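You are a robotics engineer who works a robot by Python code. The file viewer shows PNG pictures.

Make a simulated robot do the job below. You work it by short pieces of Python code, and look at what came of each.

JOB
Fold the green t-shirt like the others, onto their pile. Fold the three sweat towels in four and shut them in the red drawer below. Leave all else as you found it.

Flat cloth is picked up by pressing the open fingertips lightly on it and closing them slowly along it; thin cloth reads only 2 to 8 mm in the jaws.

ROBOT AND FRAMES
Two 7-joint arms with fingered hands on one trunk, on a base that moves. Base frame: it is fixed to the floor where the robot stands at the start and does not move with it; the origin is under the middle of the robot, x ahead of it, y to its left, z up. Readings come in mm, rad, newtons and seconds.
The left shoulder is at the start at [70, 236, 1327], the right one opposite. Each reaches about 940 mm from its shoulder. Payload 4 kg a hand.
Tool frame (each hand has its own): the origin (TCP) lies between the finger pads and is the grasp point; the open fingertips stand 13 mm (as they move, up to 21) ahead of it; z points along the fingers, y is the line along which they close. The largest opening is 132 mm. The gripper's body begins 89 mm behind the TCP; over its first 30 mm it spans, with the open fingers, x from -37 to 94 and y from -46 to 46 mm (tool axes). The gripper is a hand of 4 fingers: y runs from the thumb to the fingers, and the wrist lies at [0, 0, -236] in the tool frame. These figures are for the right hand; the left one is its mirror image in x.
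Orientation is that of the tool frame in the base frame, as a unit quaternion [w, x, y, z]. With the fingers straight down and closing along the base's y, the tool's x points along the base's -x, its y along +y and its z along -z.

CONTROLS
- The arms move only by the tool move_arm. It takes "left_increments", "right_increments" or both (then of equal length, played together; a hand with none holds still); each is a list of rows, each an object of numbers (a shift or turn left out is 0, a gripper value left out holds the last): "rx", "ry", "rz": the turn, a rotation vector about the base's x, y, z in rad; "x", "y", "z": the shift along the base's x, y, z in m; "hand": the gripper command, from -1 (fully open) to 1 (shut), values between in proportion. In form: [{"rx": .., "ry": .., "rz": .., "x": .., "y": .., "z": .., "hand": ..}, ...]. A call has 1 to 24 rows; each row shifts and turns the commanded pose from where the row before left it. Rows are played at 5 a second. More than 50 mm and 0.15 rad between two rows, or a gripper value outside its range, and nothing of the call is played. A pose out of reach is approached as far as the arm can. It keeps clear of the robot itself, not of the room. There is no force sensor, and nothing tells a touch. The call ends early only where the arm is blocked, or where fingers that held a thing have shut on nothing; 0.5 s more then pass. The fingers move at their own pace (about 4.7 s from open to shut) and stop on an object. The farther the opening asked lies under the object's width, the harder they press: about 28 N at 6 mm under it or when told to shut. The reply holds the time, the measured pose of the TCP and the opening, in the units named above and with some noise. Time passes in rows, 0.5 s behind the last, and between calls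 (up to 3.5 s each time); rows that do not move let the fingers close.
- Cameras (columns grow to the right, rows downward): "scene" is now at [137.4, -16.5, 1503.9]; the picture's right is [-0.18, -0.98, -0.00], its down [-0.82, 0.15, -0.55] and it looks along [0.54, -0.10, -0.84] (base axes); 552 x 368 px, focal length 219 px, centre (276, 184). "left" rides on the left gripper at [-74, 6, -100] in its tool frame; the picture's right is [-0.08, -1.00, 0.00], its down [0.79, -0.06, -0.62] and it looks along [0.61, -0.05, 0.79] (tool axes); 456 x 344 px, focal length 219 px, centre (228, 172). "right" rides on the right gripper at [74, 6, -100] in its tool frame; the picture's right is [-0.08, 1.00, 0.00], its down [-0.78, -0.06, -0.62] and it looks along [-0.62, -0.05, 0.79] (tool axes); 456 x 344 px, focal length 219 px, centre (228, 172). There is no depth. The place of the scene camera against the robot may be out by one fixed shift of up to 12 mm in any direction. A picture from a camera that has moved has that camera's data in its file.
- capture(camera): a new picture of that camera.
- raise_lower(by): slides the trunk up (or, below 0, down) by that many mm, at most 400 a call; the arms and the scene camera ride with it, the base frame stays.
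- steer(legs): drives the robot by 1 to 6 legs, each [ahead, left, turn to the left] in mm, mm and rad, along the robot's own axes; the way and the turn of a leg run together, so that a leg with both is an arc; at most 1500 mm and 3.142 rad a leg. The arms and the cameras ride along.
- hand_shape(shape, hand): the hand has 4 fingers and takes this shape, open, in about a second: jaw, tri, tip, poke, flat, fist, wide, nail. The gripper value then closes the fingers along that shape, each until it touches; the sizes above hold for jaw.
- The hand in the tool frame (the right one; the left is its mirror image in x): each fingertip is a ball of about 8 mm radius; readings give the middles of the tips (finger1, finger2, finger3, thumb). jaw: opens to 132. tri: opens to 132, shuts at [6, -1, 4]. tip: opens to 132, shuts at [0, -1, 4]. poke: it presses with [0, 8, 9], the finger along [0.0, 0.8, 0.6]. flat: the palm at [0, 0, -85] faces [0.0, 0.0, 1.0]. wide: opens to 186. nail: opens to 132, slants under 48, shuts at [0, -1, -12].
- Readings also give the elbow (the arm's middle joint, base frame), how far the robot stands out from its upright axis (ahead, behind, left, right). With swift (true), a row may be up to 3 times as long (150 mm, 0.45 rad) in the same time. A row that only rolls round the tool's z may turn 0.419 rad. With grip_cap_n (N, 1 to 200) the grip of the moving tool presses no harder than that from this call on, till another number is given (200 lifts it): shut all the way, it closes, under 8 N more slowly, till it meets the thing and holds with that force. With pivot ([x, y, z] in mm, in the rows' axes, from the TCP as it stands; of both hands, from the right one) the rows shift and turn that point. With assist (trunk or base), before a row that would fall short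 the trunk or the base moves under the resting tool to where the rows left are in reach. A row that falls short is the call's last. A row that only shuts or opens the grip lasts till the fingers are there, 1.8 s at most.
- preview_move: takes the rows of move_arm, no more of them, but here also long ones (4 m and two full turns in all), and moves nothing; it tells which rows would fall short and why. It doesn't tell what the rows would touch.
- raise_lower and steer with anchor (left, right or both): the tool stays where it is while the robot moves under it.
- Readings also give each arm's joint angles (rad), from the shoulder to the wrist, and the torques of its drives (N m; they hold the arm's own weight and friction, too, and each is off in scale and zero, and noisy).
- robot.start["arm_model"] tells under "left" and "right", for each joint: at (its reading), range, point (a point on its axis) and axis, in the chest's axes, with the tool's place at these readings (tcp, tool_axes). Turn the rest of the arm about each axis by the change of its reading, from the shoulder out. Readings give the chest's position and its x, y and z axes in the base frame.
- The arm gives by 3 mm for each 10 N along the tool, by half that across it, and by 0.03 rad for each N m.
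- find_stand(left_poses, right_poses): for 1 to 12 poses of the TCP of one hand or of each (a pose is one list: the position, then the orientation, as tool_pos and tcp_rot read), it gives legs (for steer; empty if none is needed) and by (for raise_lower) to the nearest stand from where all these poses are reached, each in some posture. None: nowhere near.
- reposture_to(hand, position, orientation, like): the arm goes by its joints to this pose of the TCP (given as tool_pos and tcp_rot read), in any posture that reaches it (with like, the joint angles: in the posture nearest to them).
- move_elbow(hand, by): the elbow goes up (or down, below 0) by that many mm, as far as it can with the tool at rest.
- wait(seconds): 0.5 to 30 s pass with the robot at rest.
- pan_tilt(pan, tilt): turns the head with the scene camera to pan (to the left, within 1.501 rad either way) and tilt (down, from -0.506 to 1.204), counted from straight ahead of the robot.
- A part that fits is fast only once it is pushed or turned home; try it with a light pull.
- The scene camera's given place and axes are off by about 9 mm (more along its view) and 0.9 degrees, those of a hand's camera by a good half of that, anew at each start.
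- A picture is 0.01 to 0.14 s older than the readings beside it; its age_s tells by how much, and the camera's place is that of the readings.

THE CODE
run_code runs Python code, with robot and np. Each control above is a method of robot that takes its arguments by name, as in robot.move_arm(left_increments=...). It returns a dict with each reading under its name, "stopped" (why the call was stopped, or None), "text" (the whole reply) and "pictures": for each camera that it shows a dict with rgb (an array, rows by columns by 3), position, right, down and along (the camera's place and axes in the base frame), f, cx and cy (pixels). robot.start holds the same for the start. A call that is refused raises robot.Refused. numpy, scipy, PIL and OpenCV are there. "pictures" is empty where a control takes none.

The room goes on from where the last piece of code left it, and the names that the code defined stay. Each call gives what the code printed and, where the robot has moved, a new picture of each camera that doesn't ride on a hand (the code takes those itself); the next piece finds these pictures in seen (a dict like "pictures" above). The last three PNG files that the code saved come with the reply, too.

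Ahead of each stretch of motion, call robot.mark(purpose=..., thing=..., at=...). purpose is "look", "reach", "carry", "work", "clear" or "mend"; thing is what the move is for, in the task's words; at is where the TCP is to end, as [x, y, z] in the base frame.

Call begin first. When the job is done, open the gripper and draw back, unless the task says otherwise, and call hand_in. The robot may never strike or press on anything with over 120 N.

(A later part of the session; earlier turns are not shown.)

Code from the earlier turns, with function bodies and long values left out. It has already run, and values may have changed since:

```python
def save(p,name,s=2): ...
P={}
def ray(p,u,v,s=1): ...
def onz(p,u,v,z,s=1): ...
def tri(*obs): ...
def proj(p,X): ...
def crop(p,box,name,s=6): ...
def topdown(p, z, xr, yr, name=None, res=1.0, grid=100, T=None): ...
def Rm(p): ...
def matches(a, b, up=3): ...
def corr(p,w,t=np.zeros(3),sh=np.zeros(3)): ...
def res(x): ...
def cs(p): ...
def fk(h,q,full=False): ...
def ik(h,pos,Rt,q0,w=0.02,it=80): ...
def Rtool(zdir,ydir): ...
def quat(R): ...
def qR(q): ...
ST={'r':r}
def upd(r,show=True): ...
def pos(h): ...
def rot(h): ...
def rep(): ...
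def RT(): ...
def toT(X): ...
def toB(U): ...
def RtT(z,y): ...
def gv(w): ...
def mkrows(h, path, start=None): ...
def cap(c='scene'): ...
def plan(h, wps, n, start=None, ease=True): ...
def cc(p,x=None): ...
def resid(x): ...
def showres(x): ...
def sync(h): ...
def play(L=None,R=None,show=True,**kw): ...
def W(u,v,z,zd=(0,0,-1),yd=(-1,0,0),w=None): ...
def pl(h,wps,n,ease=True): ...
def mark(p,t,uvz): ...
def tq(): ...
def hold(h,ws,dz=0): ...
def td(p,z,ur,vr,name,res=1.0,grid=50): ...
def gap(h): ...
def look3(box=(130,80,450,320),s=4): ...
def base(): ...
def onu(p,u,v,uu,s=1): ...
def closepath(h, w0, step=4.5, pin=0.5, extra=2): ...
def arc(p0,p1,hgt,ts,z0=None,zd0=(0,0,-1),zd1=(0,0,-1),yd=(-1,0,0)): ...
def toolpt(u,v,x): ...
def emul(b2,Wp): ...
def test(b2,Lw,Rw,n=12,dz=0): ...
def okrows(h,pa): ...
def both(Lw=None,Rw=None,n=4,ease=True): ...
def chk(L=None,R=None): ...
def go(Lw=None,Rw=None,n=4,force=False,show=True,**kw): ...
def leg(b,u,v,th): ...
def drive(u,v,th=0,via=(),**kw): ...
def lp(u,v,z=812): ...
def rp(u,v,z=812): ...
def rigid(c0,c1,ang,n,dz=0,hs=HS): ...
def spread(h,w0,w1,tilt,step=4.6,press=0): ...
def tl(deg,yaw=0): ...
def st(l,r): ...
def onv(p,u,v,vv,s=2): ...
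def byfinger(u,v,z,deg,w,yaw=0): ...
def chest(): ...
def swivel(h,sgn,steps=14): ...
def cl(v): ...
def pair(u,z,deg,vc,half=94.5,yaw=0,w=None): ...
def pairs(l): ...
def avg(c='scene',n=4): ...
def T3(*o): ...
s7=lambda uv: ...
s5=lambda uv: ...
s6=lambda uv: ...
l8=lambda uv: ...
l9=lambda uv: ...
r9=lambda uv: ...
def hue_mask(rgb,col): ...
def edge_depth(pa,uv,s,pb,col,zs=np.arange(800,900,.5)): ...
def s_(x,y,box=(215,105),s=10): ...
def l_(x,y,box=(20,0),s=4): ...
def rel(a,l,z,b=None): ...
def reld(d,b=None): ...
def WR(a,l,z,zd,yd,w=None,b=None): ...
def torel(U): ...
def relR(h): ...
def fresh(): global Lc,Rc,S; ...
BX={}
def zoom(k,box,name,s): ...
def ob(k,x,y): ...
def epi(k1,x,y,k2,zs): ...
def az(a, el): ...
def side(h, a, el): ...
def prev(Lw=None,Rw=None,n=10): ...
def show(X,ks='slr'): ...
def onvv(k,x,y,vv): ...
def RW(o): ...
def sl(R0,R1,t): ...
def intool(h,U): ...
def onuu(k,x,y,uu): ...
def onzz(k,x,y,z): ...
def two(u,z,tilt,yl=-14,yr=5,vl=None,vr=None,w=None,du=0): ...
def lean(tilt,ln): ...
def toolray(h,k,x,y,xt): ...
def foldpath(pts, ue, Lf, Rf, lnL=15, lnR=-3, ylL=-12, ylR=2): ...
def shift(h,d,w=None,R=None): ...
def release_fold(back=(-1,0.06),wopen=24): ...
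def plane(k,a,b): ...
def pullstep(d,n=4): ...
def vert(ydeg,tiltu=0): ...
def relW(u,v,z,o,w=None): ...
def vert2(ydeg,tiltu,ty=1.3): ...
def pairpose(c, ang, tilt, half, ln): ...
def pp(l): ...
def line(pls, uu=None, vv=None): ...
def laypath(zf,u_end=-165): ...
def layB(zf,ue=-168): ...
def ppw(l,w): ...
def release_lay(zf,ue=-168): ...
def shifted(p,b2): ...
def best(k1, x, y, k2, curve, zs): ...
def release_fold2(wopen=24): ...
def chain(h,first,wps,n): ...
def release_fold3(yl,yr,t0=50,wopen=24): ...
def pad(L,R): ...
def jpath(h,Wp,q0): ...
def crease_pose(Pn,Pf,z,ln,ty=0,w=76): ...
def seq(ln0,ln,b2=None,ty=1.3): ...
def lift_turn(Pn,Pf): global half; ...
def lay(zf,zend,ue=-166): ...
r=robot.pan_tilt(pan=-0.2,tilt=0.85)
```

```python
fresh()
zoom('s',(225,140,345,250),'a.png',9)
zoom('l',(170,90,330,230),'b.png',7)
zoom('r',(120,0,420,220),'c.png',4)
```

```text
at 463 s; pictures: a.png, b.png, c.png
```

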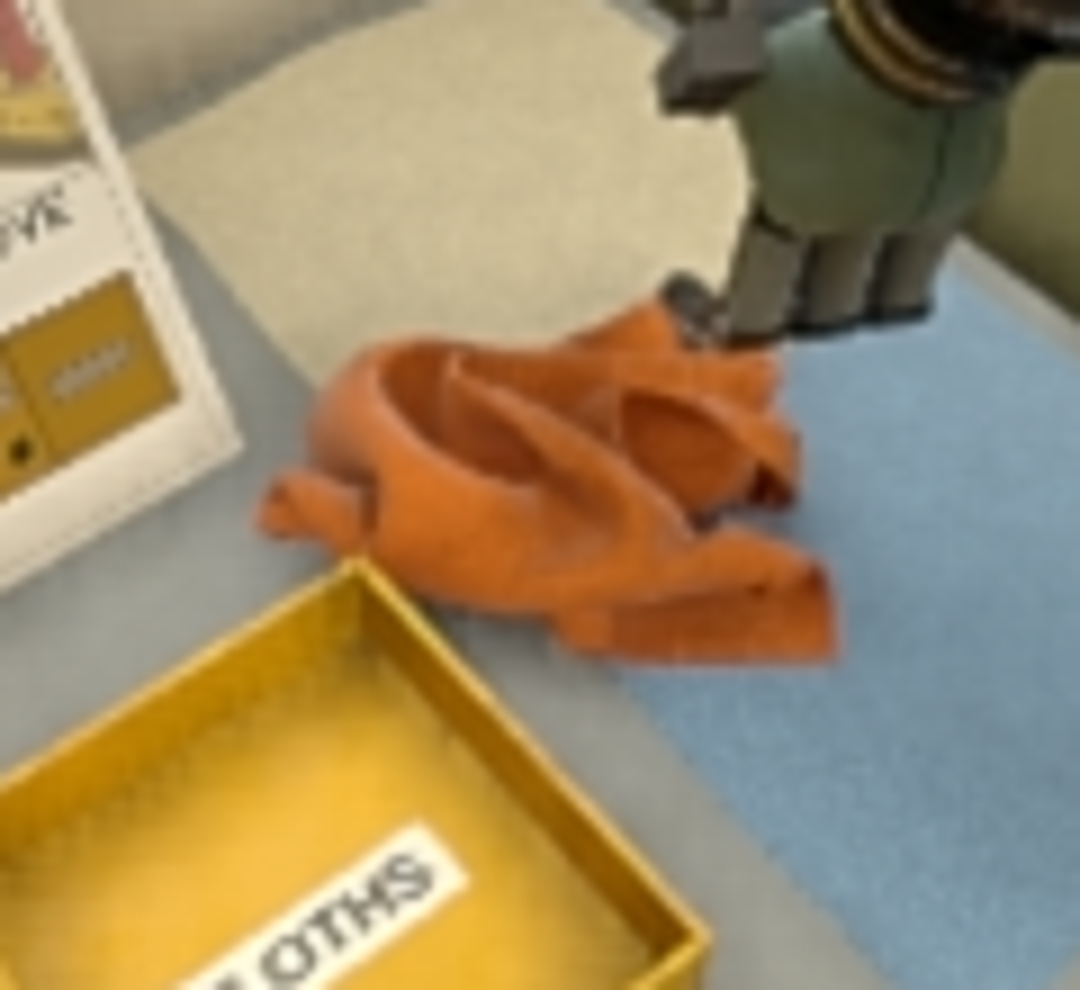

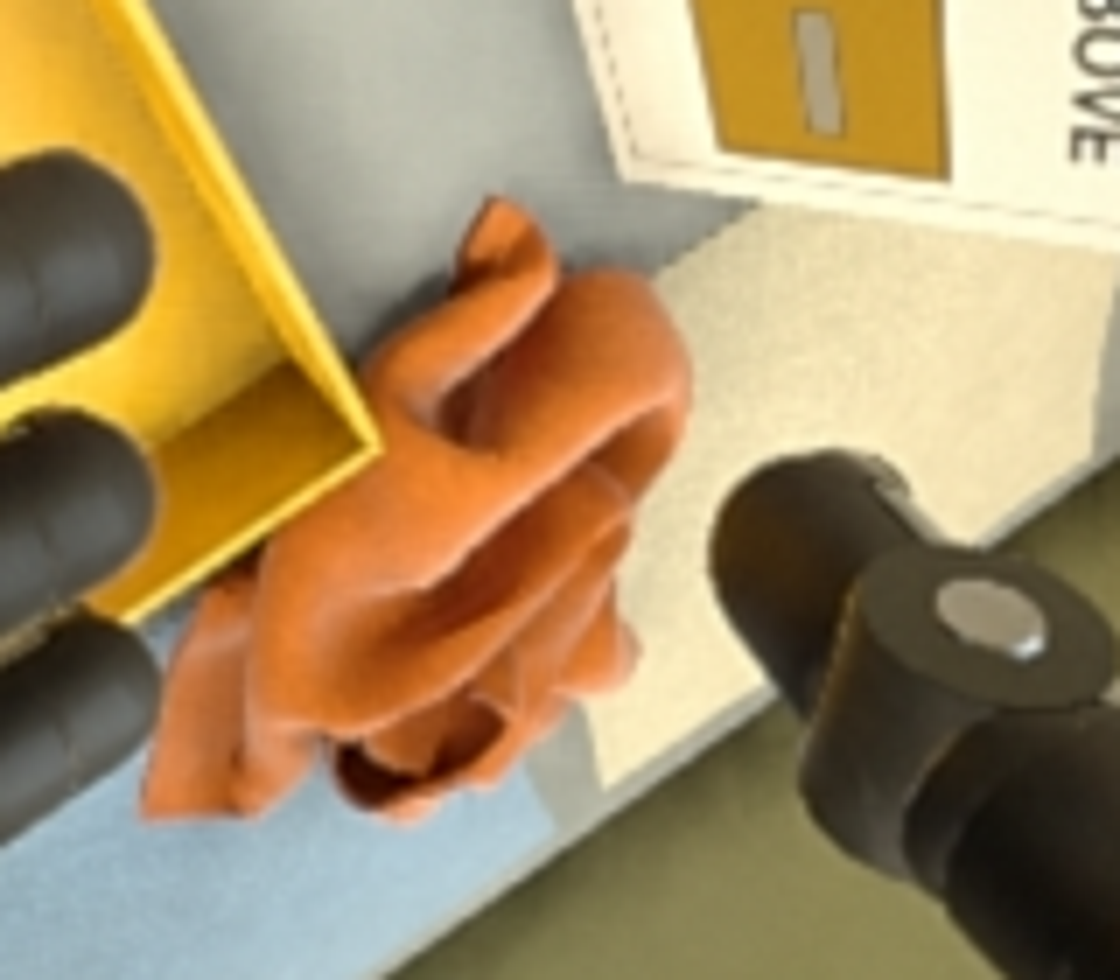

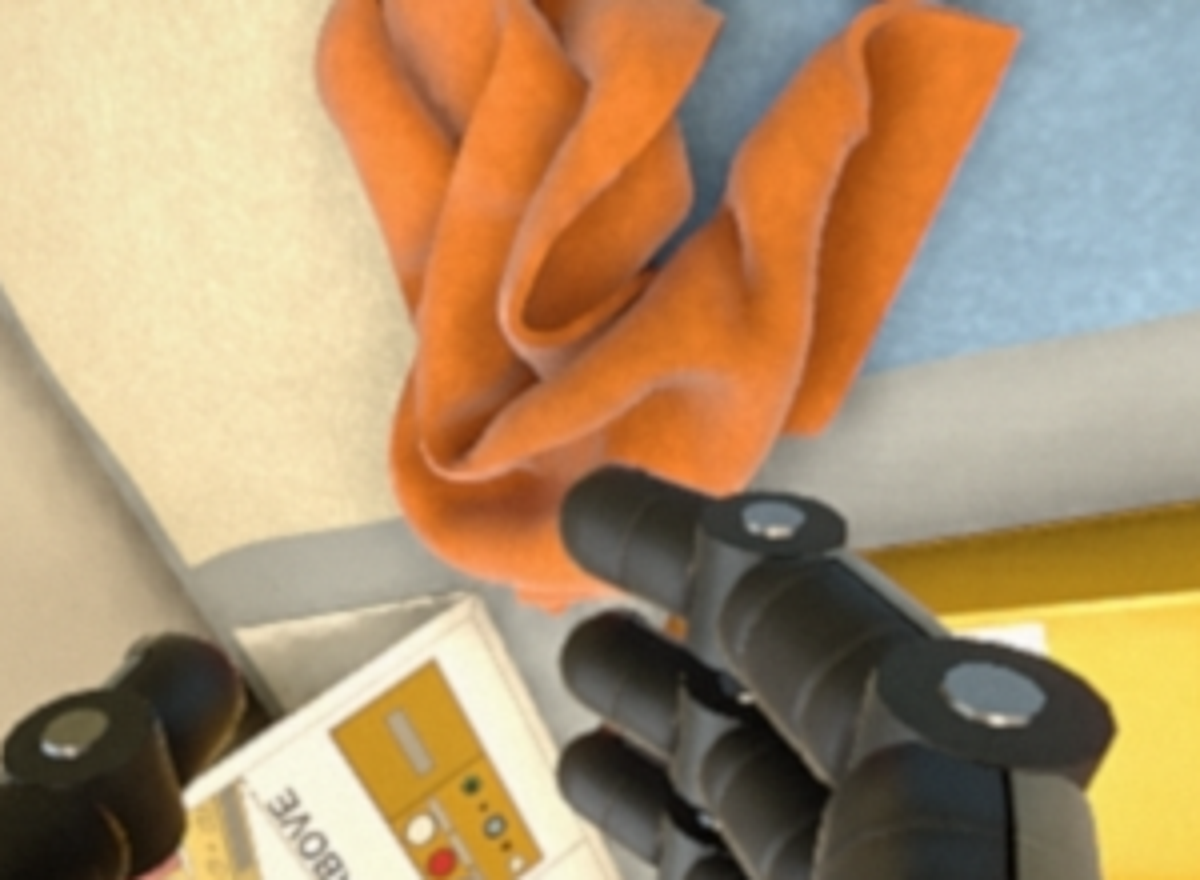

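```python
print('A',T3(ob('s',835,660),ob('l',145,818),ob('r',1018,32)))
print('V',T3(ob('s',452,357),ob('r',445,472)), T3(ob('s',452,357),ob('l',632,500),ob('r',445,472)))
print('loop',T3(ob('s',622,393),ob('r',510,330)))
print('B',T3(ob('s',556,630),ob('r',822,432)))
epi('r',722,18,'s',[815,830,850,870,890])
epi('r',722,18,'l',[815,830,850,870,890])
for x,y in [(865,15),(850,55),(865,125),(822,220),(800,380),(730,195),(640,305),(530,390),(420,380),(440,220),(470,120),(505,10),(590,90),(520,220)]:
    print((x,y)); epi('r',x,y,'s',[830,860,890])
```

```text
A (array([ 299., -955.,  859.]), [2.4, 1.6, 1.5])
V (array([ 482., -906.,  905.]), [2.5, 2.5]) (array([ 484., -906.,  903.]), [2.5, 0.9, 2.9])
loop (array([ 424., -946.,  912.]), [1.7, 1.7])
B (array([ 367., -871.,  869.]), [5.0, 5.0])
   [ 375. -991.  815.] s [760. 552.]
   [ 371. -991.  830.] s [771. 538.]
   [ 365. -991.  850.] s [785. 519.]
   [ 359. -990.  870.] s [801. 499.]
   [ 353. -990.  890.] s [817. 478.]
   [ 375. -991.  815.] l [308. 651.]
   [ 371. -991.  830.] l [316. 684.]
   [ 365. -991.  850.] l [328. 730.]
   [ 359. -990.  870.] l [339. 778.]
   [ 353. -990.  890.] l [352. 829.]
(865, 15)
   [ 335. -974.  830.] s [801. 613.]
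   [ 330. -975.  860.] s [821. 578.]
   [ 324. -976.  890.] s [844. 542.]
(850, 55)
   [ 341. -966.  830.] s [778. 614.]
   [ 335. -968.  860.] s [801. 579.]
   [ 329. -970.  890.] s [825. 542.]
(865, 125)
   [ 341. -948.  830.] s [746. 637.]
   [ 335. -951.  860.] s [770. 601.]
   [ 329. -955.  890.] s [797. 562.]
(822, 220)
   [ 358. -927.  830.] s [681. 636.]
   [ 350. -933.  860.] s [710. 600.]
   [ 343. -938.  890.] s [740. 561.]
(800, 380)
   [ 376. -879.  830.] s [561. 667.]
   [ 367. -889.  860.] s [598. 628.]
   [ 358. -899.  890.] s [638. 587.]
(730, 195)
   [ 382. -945.  830.] s [673. 576.]
   [ 372. -949.  860.] s [702. 544.]
   [ 363. -953.  890.] s [733. 510.]
(640, 305)
   [ 423. -922.  830.] s [570. 542.]
   [ 409. -928.  860.] s [605. 512.]
   [ 396. -934.  890.] s [642. 481.]
(530, 390)
   [ 479. -905.  830.] s [459. 478.]
   [ 461. -913.  860.] s [499. 454.]
   [ 442. -921.  890.] s [543. 427.]
(420, 380)
   [ 529. -925.  830.] s [426. 390.]
   [ 506. -931.  860.] s [467. 371.]
   [ 482. -937.  890.] s [511. 351.]
(440, 220)
   [ 487. -978.  830.] s [575. 390.]
   [ 468. -979.  860.] s [607. 371.]
   [ 448. -980.  890.] s [642. 351.]
(470, 120)
   [  459. -1002.   830.] s [654. 402.]
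   [  442. -1001.   860.] s [682. 382.]
   [  426. -1000.   890.] s [712. 361.]
(505, 10)
   [  433. -1024.   830.] s [728. 414.]
   [  419. -1021.   860.] s [752. 393.]
   [  404. -1017.   890.] s [778. 372.]
(590, 90)
   [ 415. -992.  830.] s [703. 474.]
   [ 402. -991.  860.] s [728. 449.]
   [ 389. -991.  890.] s [756. 423.]
(520, 220)
   [ 455. -966.  830.] s [599. 446.]
   [ 439. -968.  860.] s [630. 423.]
   [ 422. -970.  890.] s [665. 399.]
at 463 s; pictures: none, as the robot has not moved
```

```python
print('blue far corner',T3(ob('s',960,237),ob('l',553,828)))
print('cream corner',T3(ob('s',130,155),ob('r',190,565)))
print('board corner',T3(ob('s',240,445),ob('l',625,182),ob('r',472,598)))
print('tray corner',T3(ob('s',358,562),ob('l',378,447)))
crop(P['s'],(130,80,450,320),'a.png',4)
crop(P['l'],(0,0,456,344),'b.png',3)
crop(P['r'],(0,0,456,344),'c.png',3)
```

```text
blue far corner (array([  424., -1160.,   855.]), [7.6, 7.6])
cream corner (array([ 707., -883.,  869.]), [1.2, 1.2])
board corner (array([ 529., -830.,  864.]), [2.4, 2.1, 1.7])
tray corner (array([ 423., -814.,  908.]), [0.1, 0.1])
at 463 s; pictures: a.png, b.png, c.png
```

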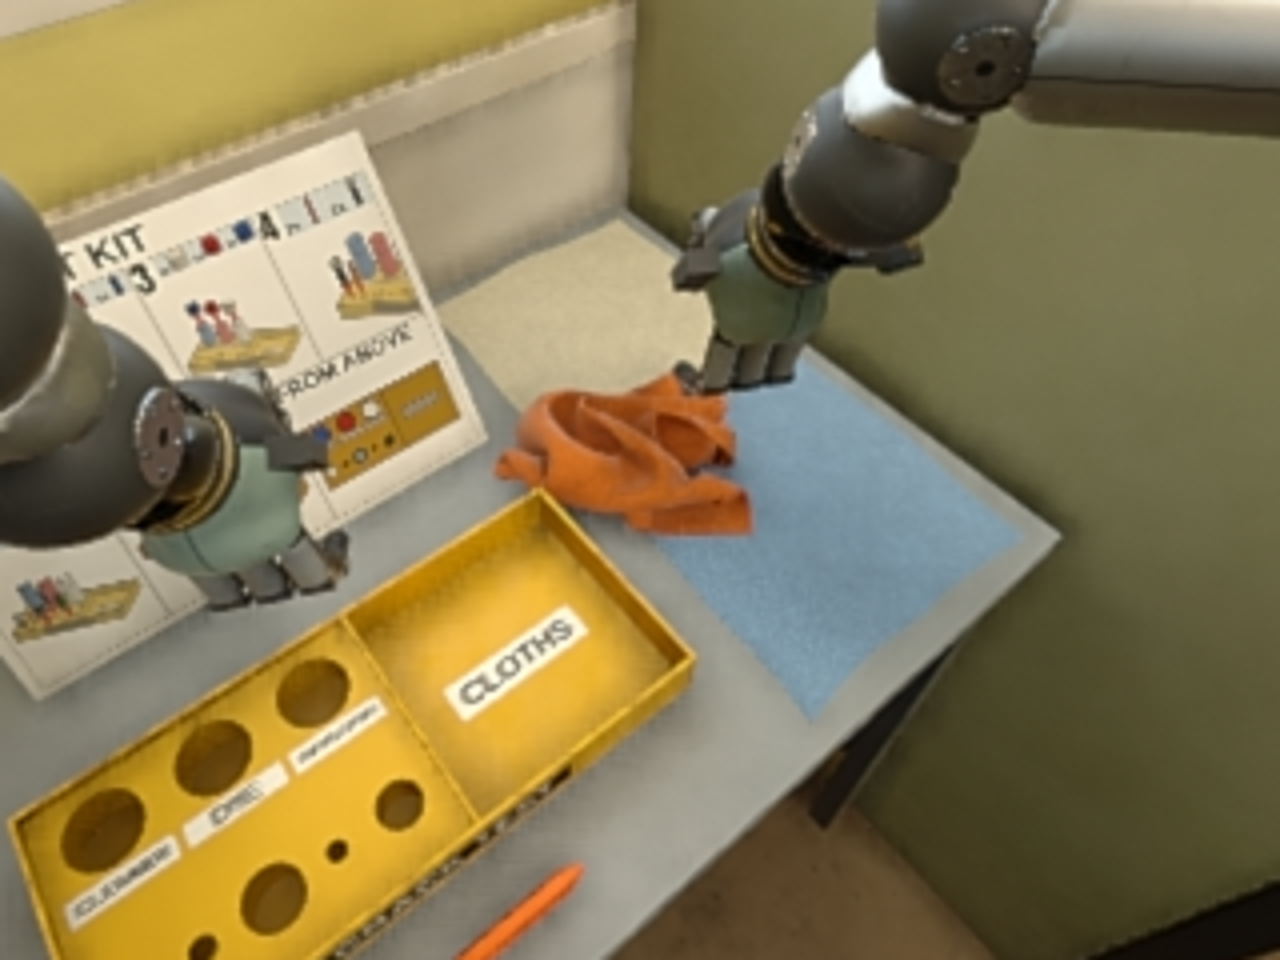

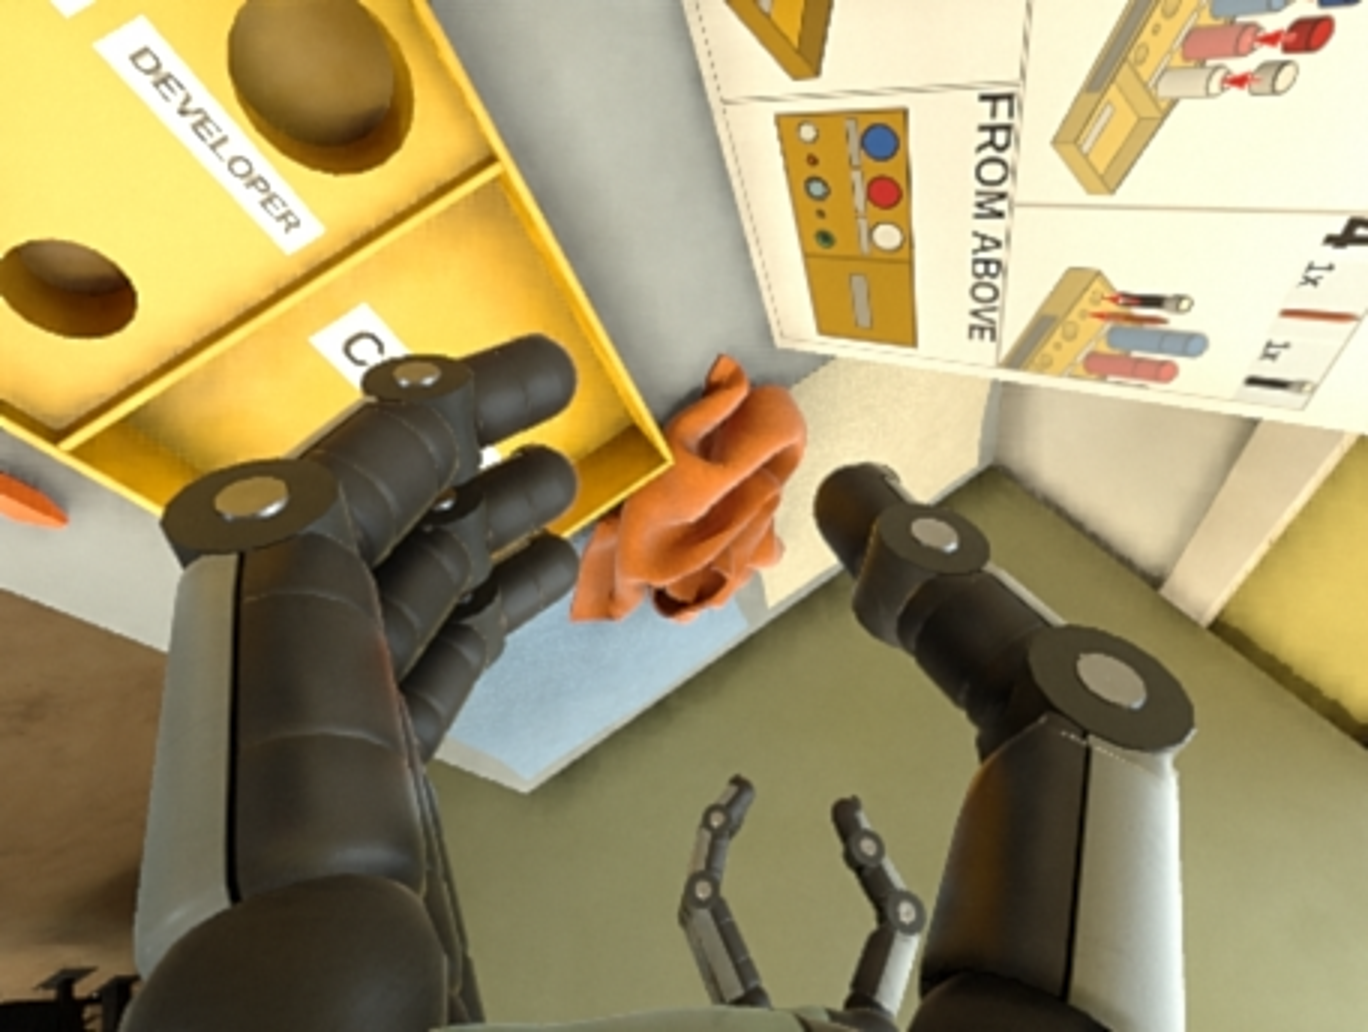

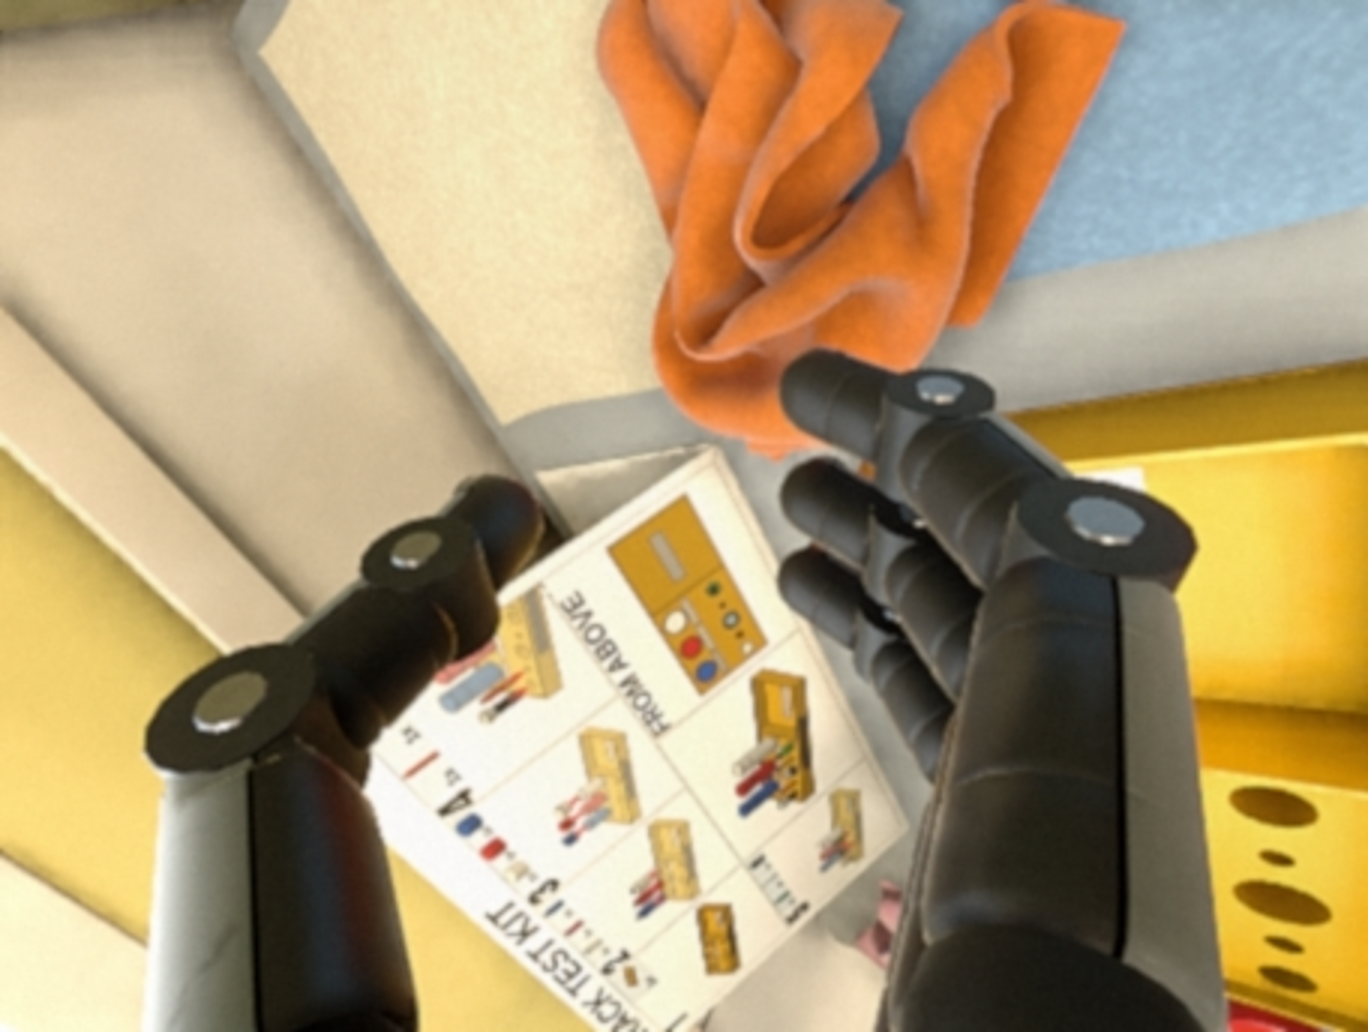

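```python
zoom('s',(270,170,325,210),'a.png',20)
zoom('r',(215,0,345,130),'c.png',8)
zoom('l',(195,160,275,220),'b.png',14)
p=cc(P['s'])
for nm,(x,y) in dict(nr=(1060,537),fr=(622,210),blue_near=(815,718),blue_nr=(1022,537),tray_nr=(695,655)).items():
    print(nm,toT(onz(p,130+x/4,80+y/4,858 if nm!='tray_nr' else 908)).round(0))
```

```text
nr [  128. -1163.   858.]
fr [  727. -1160.   858.]
blue_near [ 150. -874.  858.]
blue_nr [  149. -1137.   858.]
tray_nr [ 229. -818.  908.]
at 463 s; pictures: a.png, c.png, b.png
```

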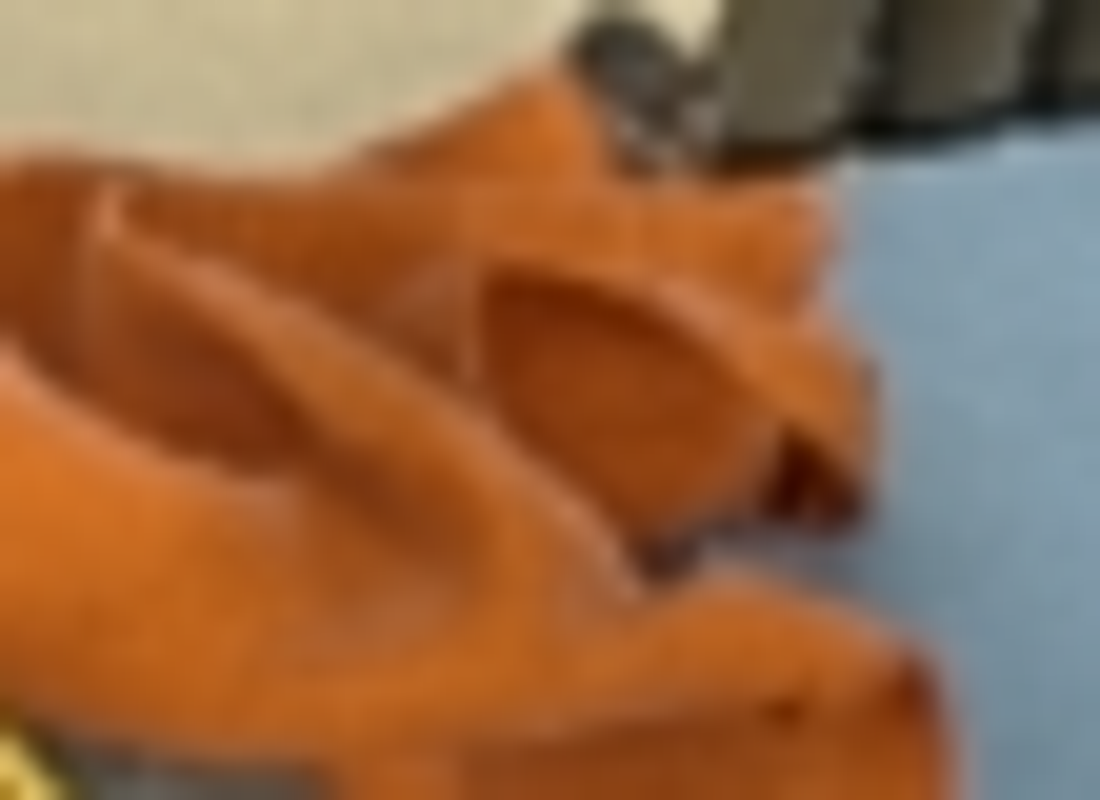

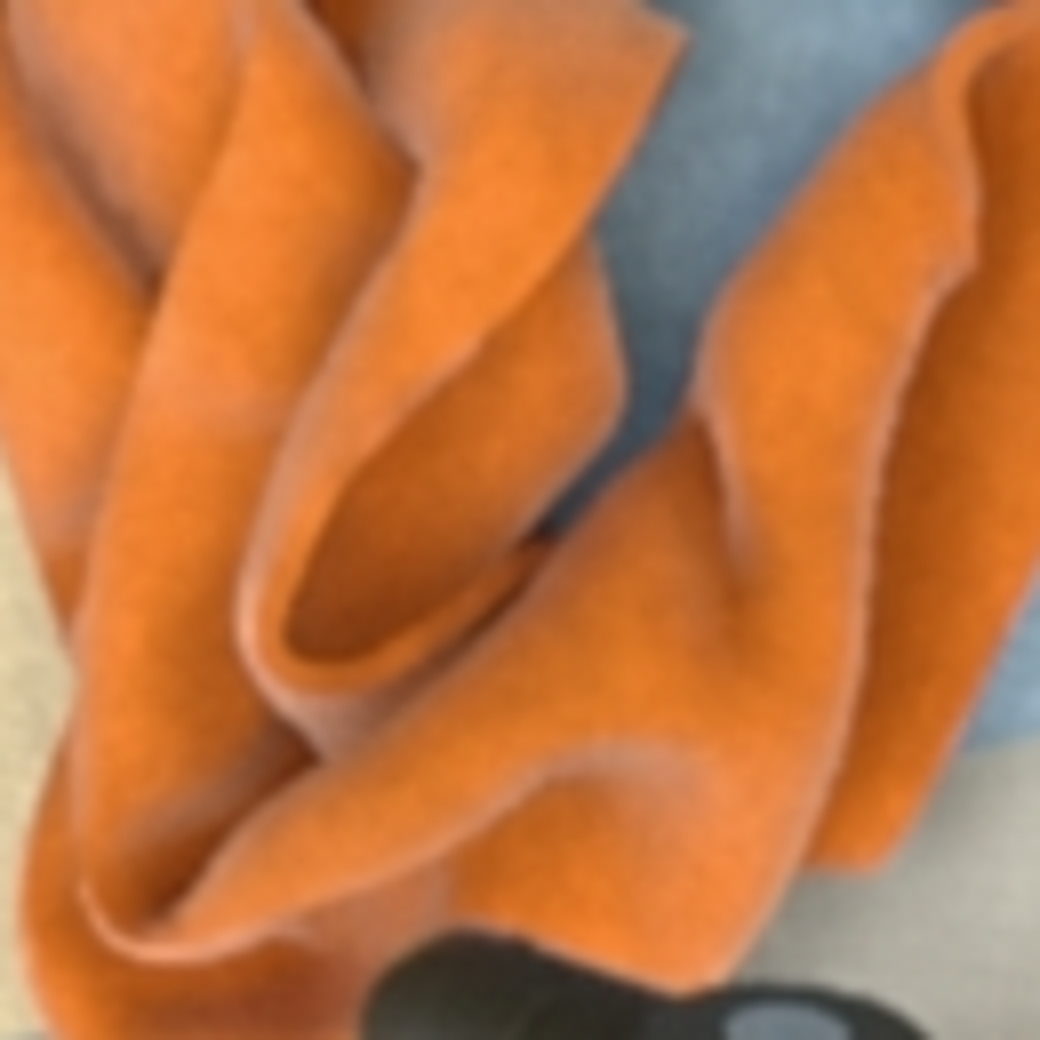

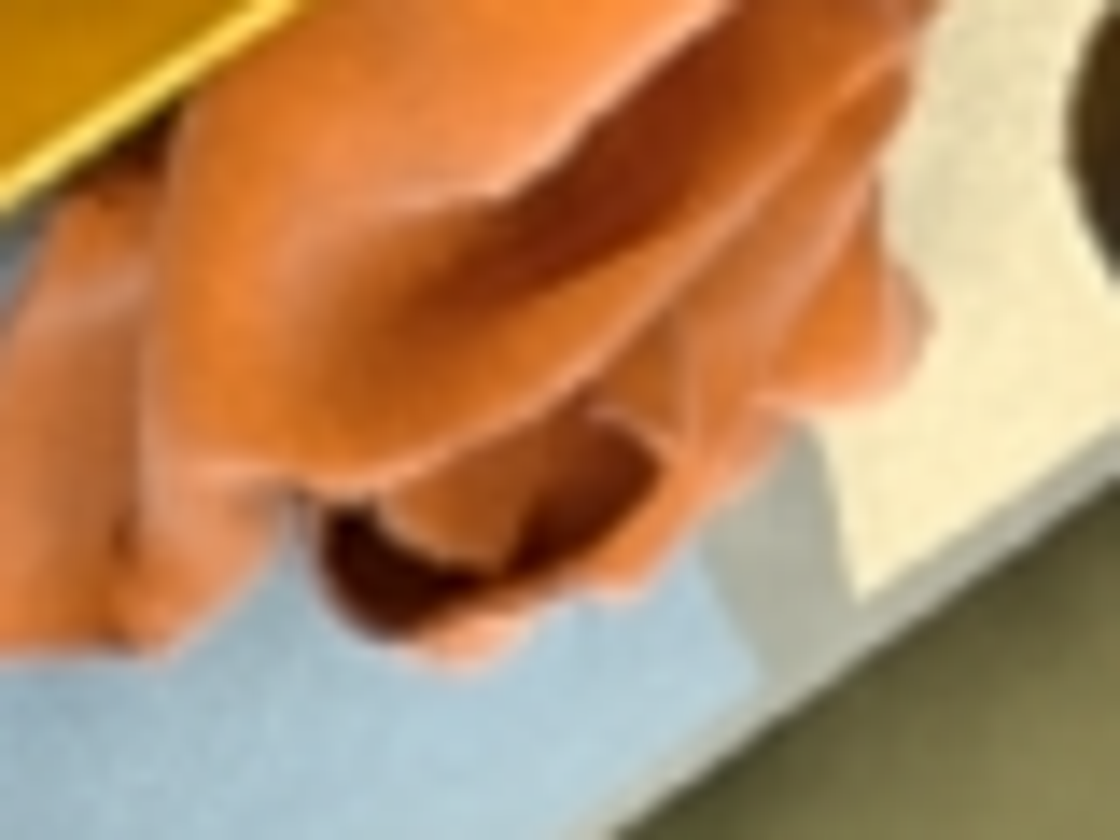

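```python
rim=[(480,275),(540,272),(620,290),(700,340),(780,420),(860,510)]
for x,y in [(290,640),(310,560),(360,470),(470,350),(590,225),(688,35)]:
    print((x,y),best('r',x,y,'s',rim,(200,400)))
print('corner?',T3(ob('r',688,35),ob('s',865,515),ob('l',380,635)))
print('inner',T3(ob('r',625,400),ob('s',640,540)),T3(ob('r',625,400),ob('l',385,510)))
print('V far rim',[best('r',x,y,'s',[(110,185),(300,180),(500,190),(800,185)],(200,400)) for x,y in ((80,700),(120,440),(190,200),(250,30))])
crop(P['s'],(276,0,552,368),'a.png',3)
print(ST['r']['right_elbow'] if 'right_elbow' in ST['r'] else [k for k in ST['r'].keys()])
```

```text
(290, 640) (array([ 420., -947.,  913.]), np.float64(0.6))
(310, 560) (array([ 412., -956.,  913.]), np.float64(0.9))
(360, 470) (array([ 401., -964.,  911.]), np.float64(0.5))
(470, 350) (array([ 385., -971.,  903.]), np.float64(1.0))
(590, 225) (array([ 370., -977.,  891.]), np.float64(1.0))
(688, 35) (array([ 360., -990.,  866.]), np.float64(18.3))
corner? (array([ 358., -988.,  881.]), [3.2, 6.5, 6.2])
inner (array([ 382., -952.,  867.]), [1.1, 1.1]) (array([ 374., -955.,  888.]), [1.0, 1.0])
V far rim [(array([ 480., -946.,  886.]), np.float64(1.1)), (array([ 452., -980.,  884.]), np.float64(0.9)), (array([  415., -1003.,   902.]), np.float64(1.0)), (array([  403., -1016.,   894.]), np.float64(47.5))]
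[469.0, -1462.0, 1372.1]
at 463 s; pictures: a.png
```

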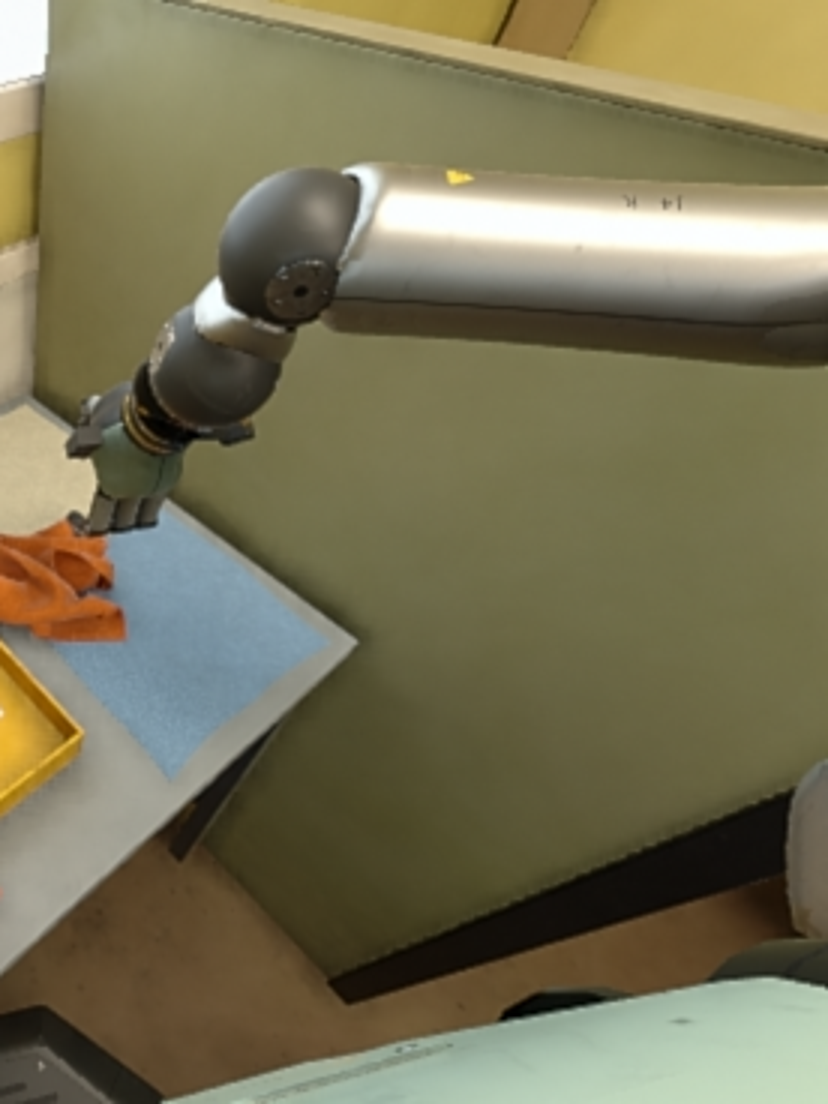

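```python
p=cc(P['s'])
for x,y in ((205,850),(330,980),(350,1003)):
    print(toT(onz(p,276+x/3,y/3,0)).round(0))
BX['s']=((276,0),3)
for x,y in ((165,2),(825,150),(825,110)): print(onvv('s',x,y,-1180), onvv('s',x,y,-1250))
print(toT(ST['r']['right_elbow']))
G=W(408,-971,888,**tl(12,-48),w=36)
print('zd',tl(12,-48))
c,C=chest(); q0=np.array(ST['r']['right_joint angles'])
q=jpath('right',G,q0)
G0=(G[0]-G[1][:,2]*75,G[1],36)
r=prev(None,[G0,G],10)
print(r['text'])
```

```text
[  125. -1189.     0.]
[ -182. -1196.     0.]
[ -228. -1194.     0.]
[  576. -1180.  1380.] [  638. -1250.  1364.]
[   94. -1180.  1381.] [   98. -1250.  1365.]
[  106. -1180.  1397.] [  112. -1250.  1383.]
[   -7.474 -1070.415  1372.1  ]
zd {'zd': array([ 0.139, -0.155, -0.978]), 'yd': array([-0.655,  0.727, -0.208])}
q [ 1.53  0.49 -1.94  1.34 -1.12 -0.15 -0.32] 0.0 0.0
  tcp [ 360. -927. 1082.] z [ 0.49 -0.14 -0.86] elbow [   -5. -1072.  1371.] wrist [ 243. -895. 1285.]
  tcp [ 373. -935. 1050.] z [ 0.43 -0.13 -0.9 ] elbow [   18. -1064.  1363.] wrist [ 272. -903. 1261.]
  tcp [ 384. -942. 1016.] z [ 0.36 -0.13 -0.92] elbow [   40. -1056.  1353.] wrist [ 299. -911. 1235.]
  tcp [ 392. -949.  983.] z [ 0.3  -0.13 -0.95] elbow [   61. -1045.  1341.] wrist [ 322. -918. 1207.]
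  tcp [ 399. -957.  950.] z [ 0.24 -0.14 -0.96] elbow [   81. -1033.  1329.] wrist [ 343. -924. 1177.]
  tcp [ 404. -964.  918.] z [ 0.19 -0.14 -0.97] elbow [  100. -1020.  1315.] wrist [ 360. -930. 1148.]
  tcp [ 408. -971.  888.] z [ 0.14 -0.15 -0.98] elbow [  117. -1005.  1301.] wrist [ 375. -935. 1119.]
10 ['every row is in reach']
every row is in reach
right fingertips at the last pose, as now bent (base frame): [[857.0, -1398.0, 876.0], [875.0, -1384.0, 877.0], [894.0, -1371.0, 877.0], [912.0, -1435.0, 891.0]]
at 463 s; pictures: scene
```

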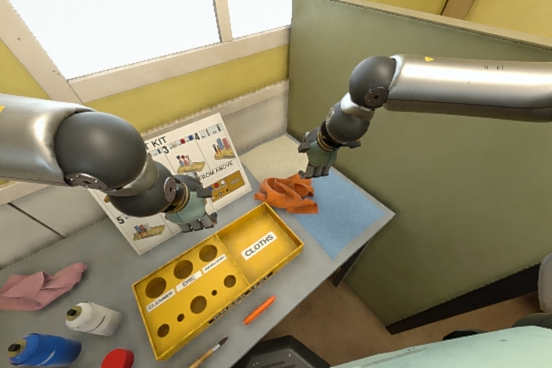

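```python
G=W(394,-976,889,**tl(15,-58),w=30)
G0=(G[0]-G[1][:,2]*62,G[1],30)
mark('reach','orange sweat towel',toT(G[0]))
go(None,[G0],n=8)
print(toT(ST['r']['right_elbow']))
fresh()
zoom('r',(100,40,360,260),'c.png',4)
zoom('l',(170,120,300,240),'b.png',8)
zoom('s',(250,150,340,225),'a.png',12)
show(G[0]); show(toB([387,-970,904]))
for d in ([0,23,5],[23,23,5],[-23,23,5],[0,-25,4]): show(G[0]+G[1]@np.array(d))
```

```text
t 465.6 stop None base [464.5, -887.3, -0.562] chest z 1325.5
  left uvz [ 397.  -625.  1090.1] w 47.0 z [ 0.41 -0.3  -0.86] y [-0.78  0.38 -0.5 ] q [ 2.05  0.51 -1.91  2.38 -1.26 -0.31  0.24]
  right uvz [ 386.3 -961.2  949. ] w 29.7 z [ 0.14 -0.22 -0.97] y [-0.52  0.82 -0.26] q [ 1.67  0.54 -1.95  1.57 -1.25 -0.18  0.01]
  err {'right': [0.8, 1.2, 0.1]}
[  101.956 -1014.047  1345.1  ]
   s [665. 458.]   l [495. 608.]   r [493. 352.]
   s [671. 450.]   l [495. 648.]   r [516. 379.]
   s [643. 530.]   l [429. 577.]   r [606. 333.]
   s [717. 551.]   l [389. 633.]   r [606. 219.]
   s [571. 510.]   l [471. 520.]   r [606. 430.]
   s [687. 394.]   l [555. 619.]   r [370. 351.]
at 466 s; pictures: scene, c.png, b.png, a.png
```

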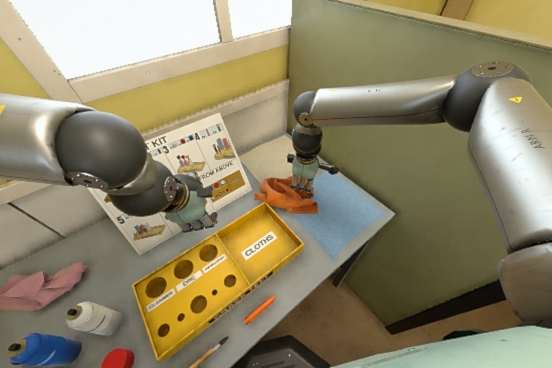

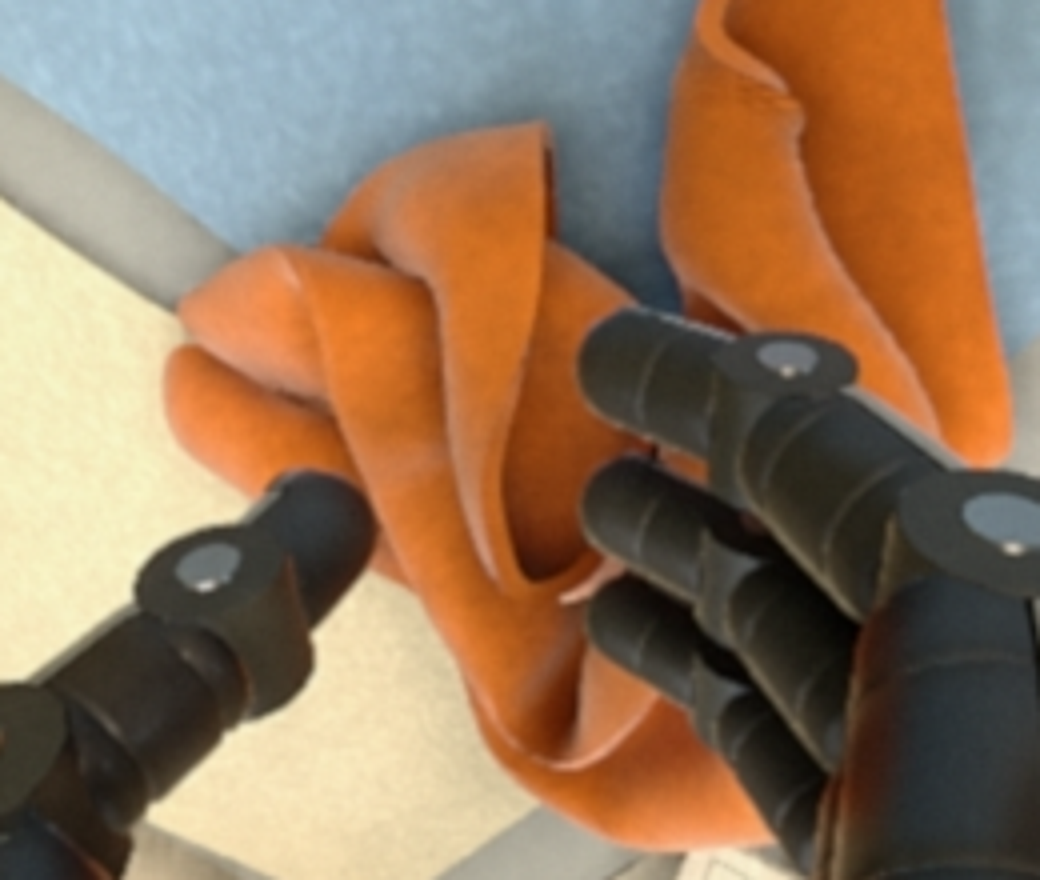

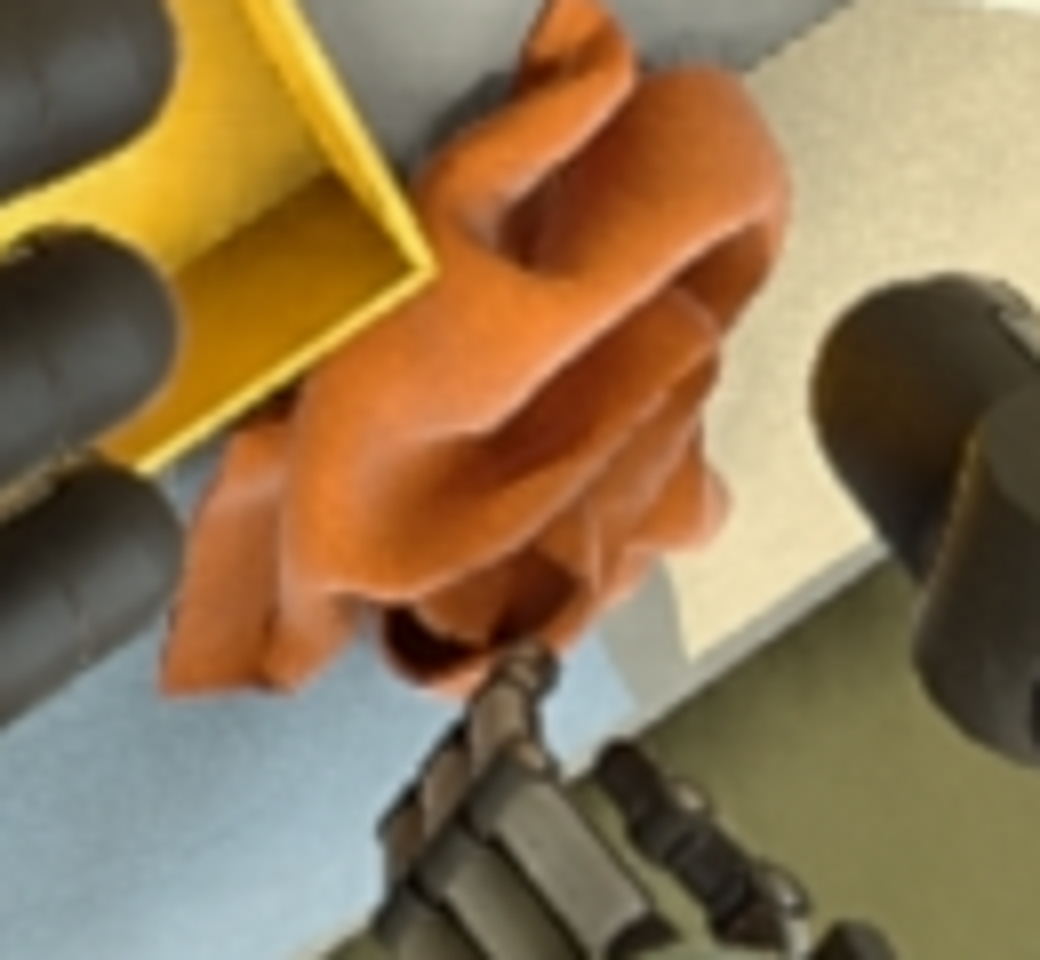

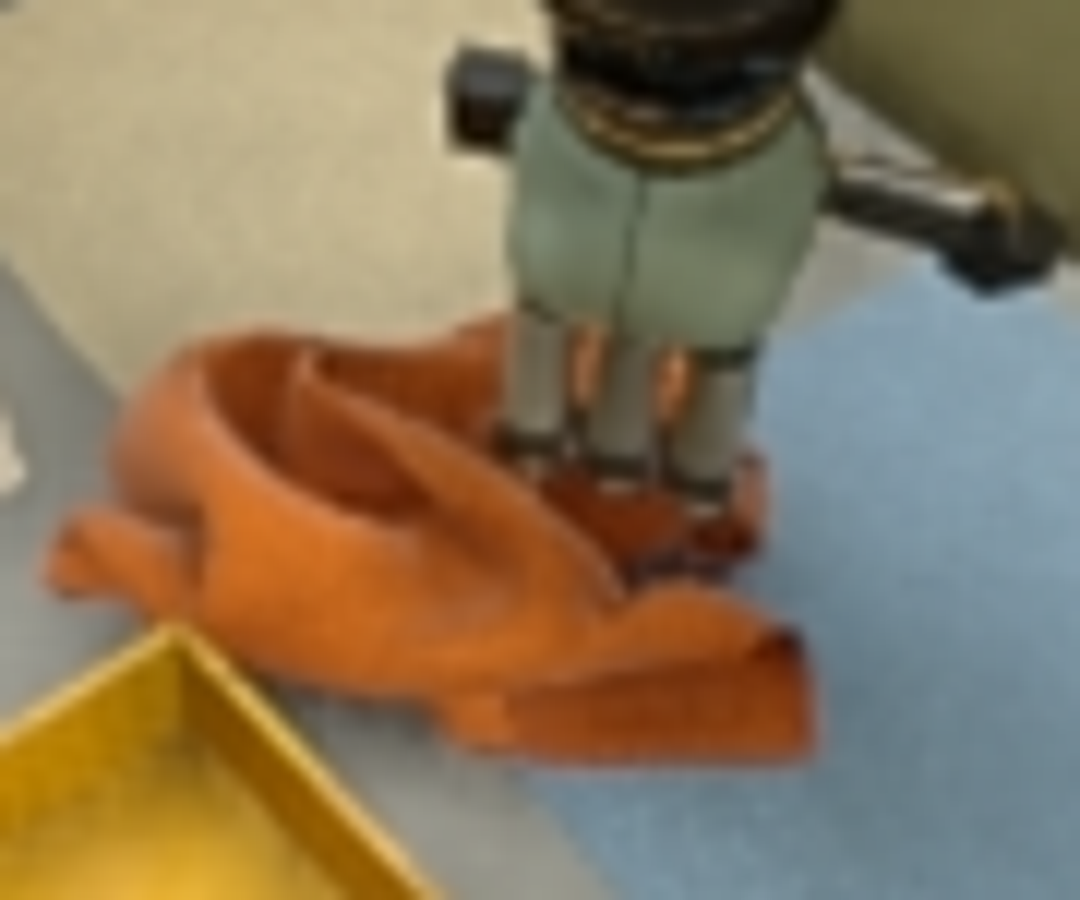

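```python
G=(G[0]+G[1][:,1]*2.5,G[1],27)
go(None,[G],n=5,show=False)
play(None,closepath('right',27,pin=0))
print('gap',gap('right'))
fresh()
zoom('r',(100,40,360,260),'c.png',4)
zoom('l',(170,120,300,240),'b.png',8)
zoom('s',(250,150,340,225),'a.png',12)
```

```text
t 469.4 stop None base [464.5, -887.3, -0.562] chest z 1325.6
  left uvz [ 396.8 -625.  1090.1] w 47.0 z [ 0.41 -0.3  -0.86] y [-0.78  0.38 -0.5 ] q [ 2.05  0.51 -1.91  2.38 -1.26 -0.31  0.24]
  right uvz [ 393.6 -974.1  888.8] w 3.4 z [ 0.14 -0.22 -0.97] y [-0.52  0.82 -0.26] q [ 1.56  0.5  -1.98  1.44 -1.13 -0.22 -0.07]
  err {'right': [0.9, -0.1, 0.4]}
gap 17.9
at 469 s; pictures: scene, c.png, b.png, a.png
```

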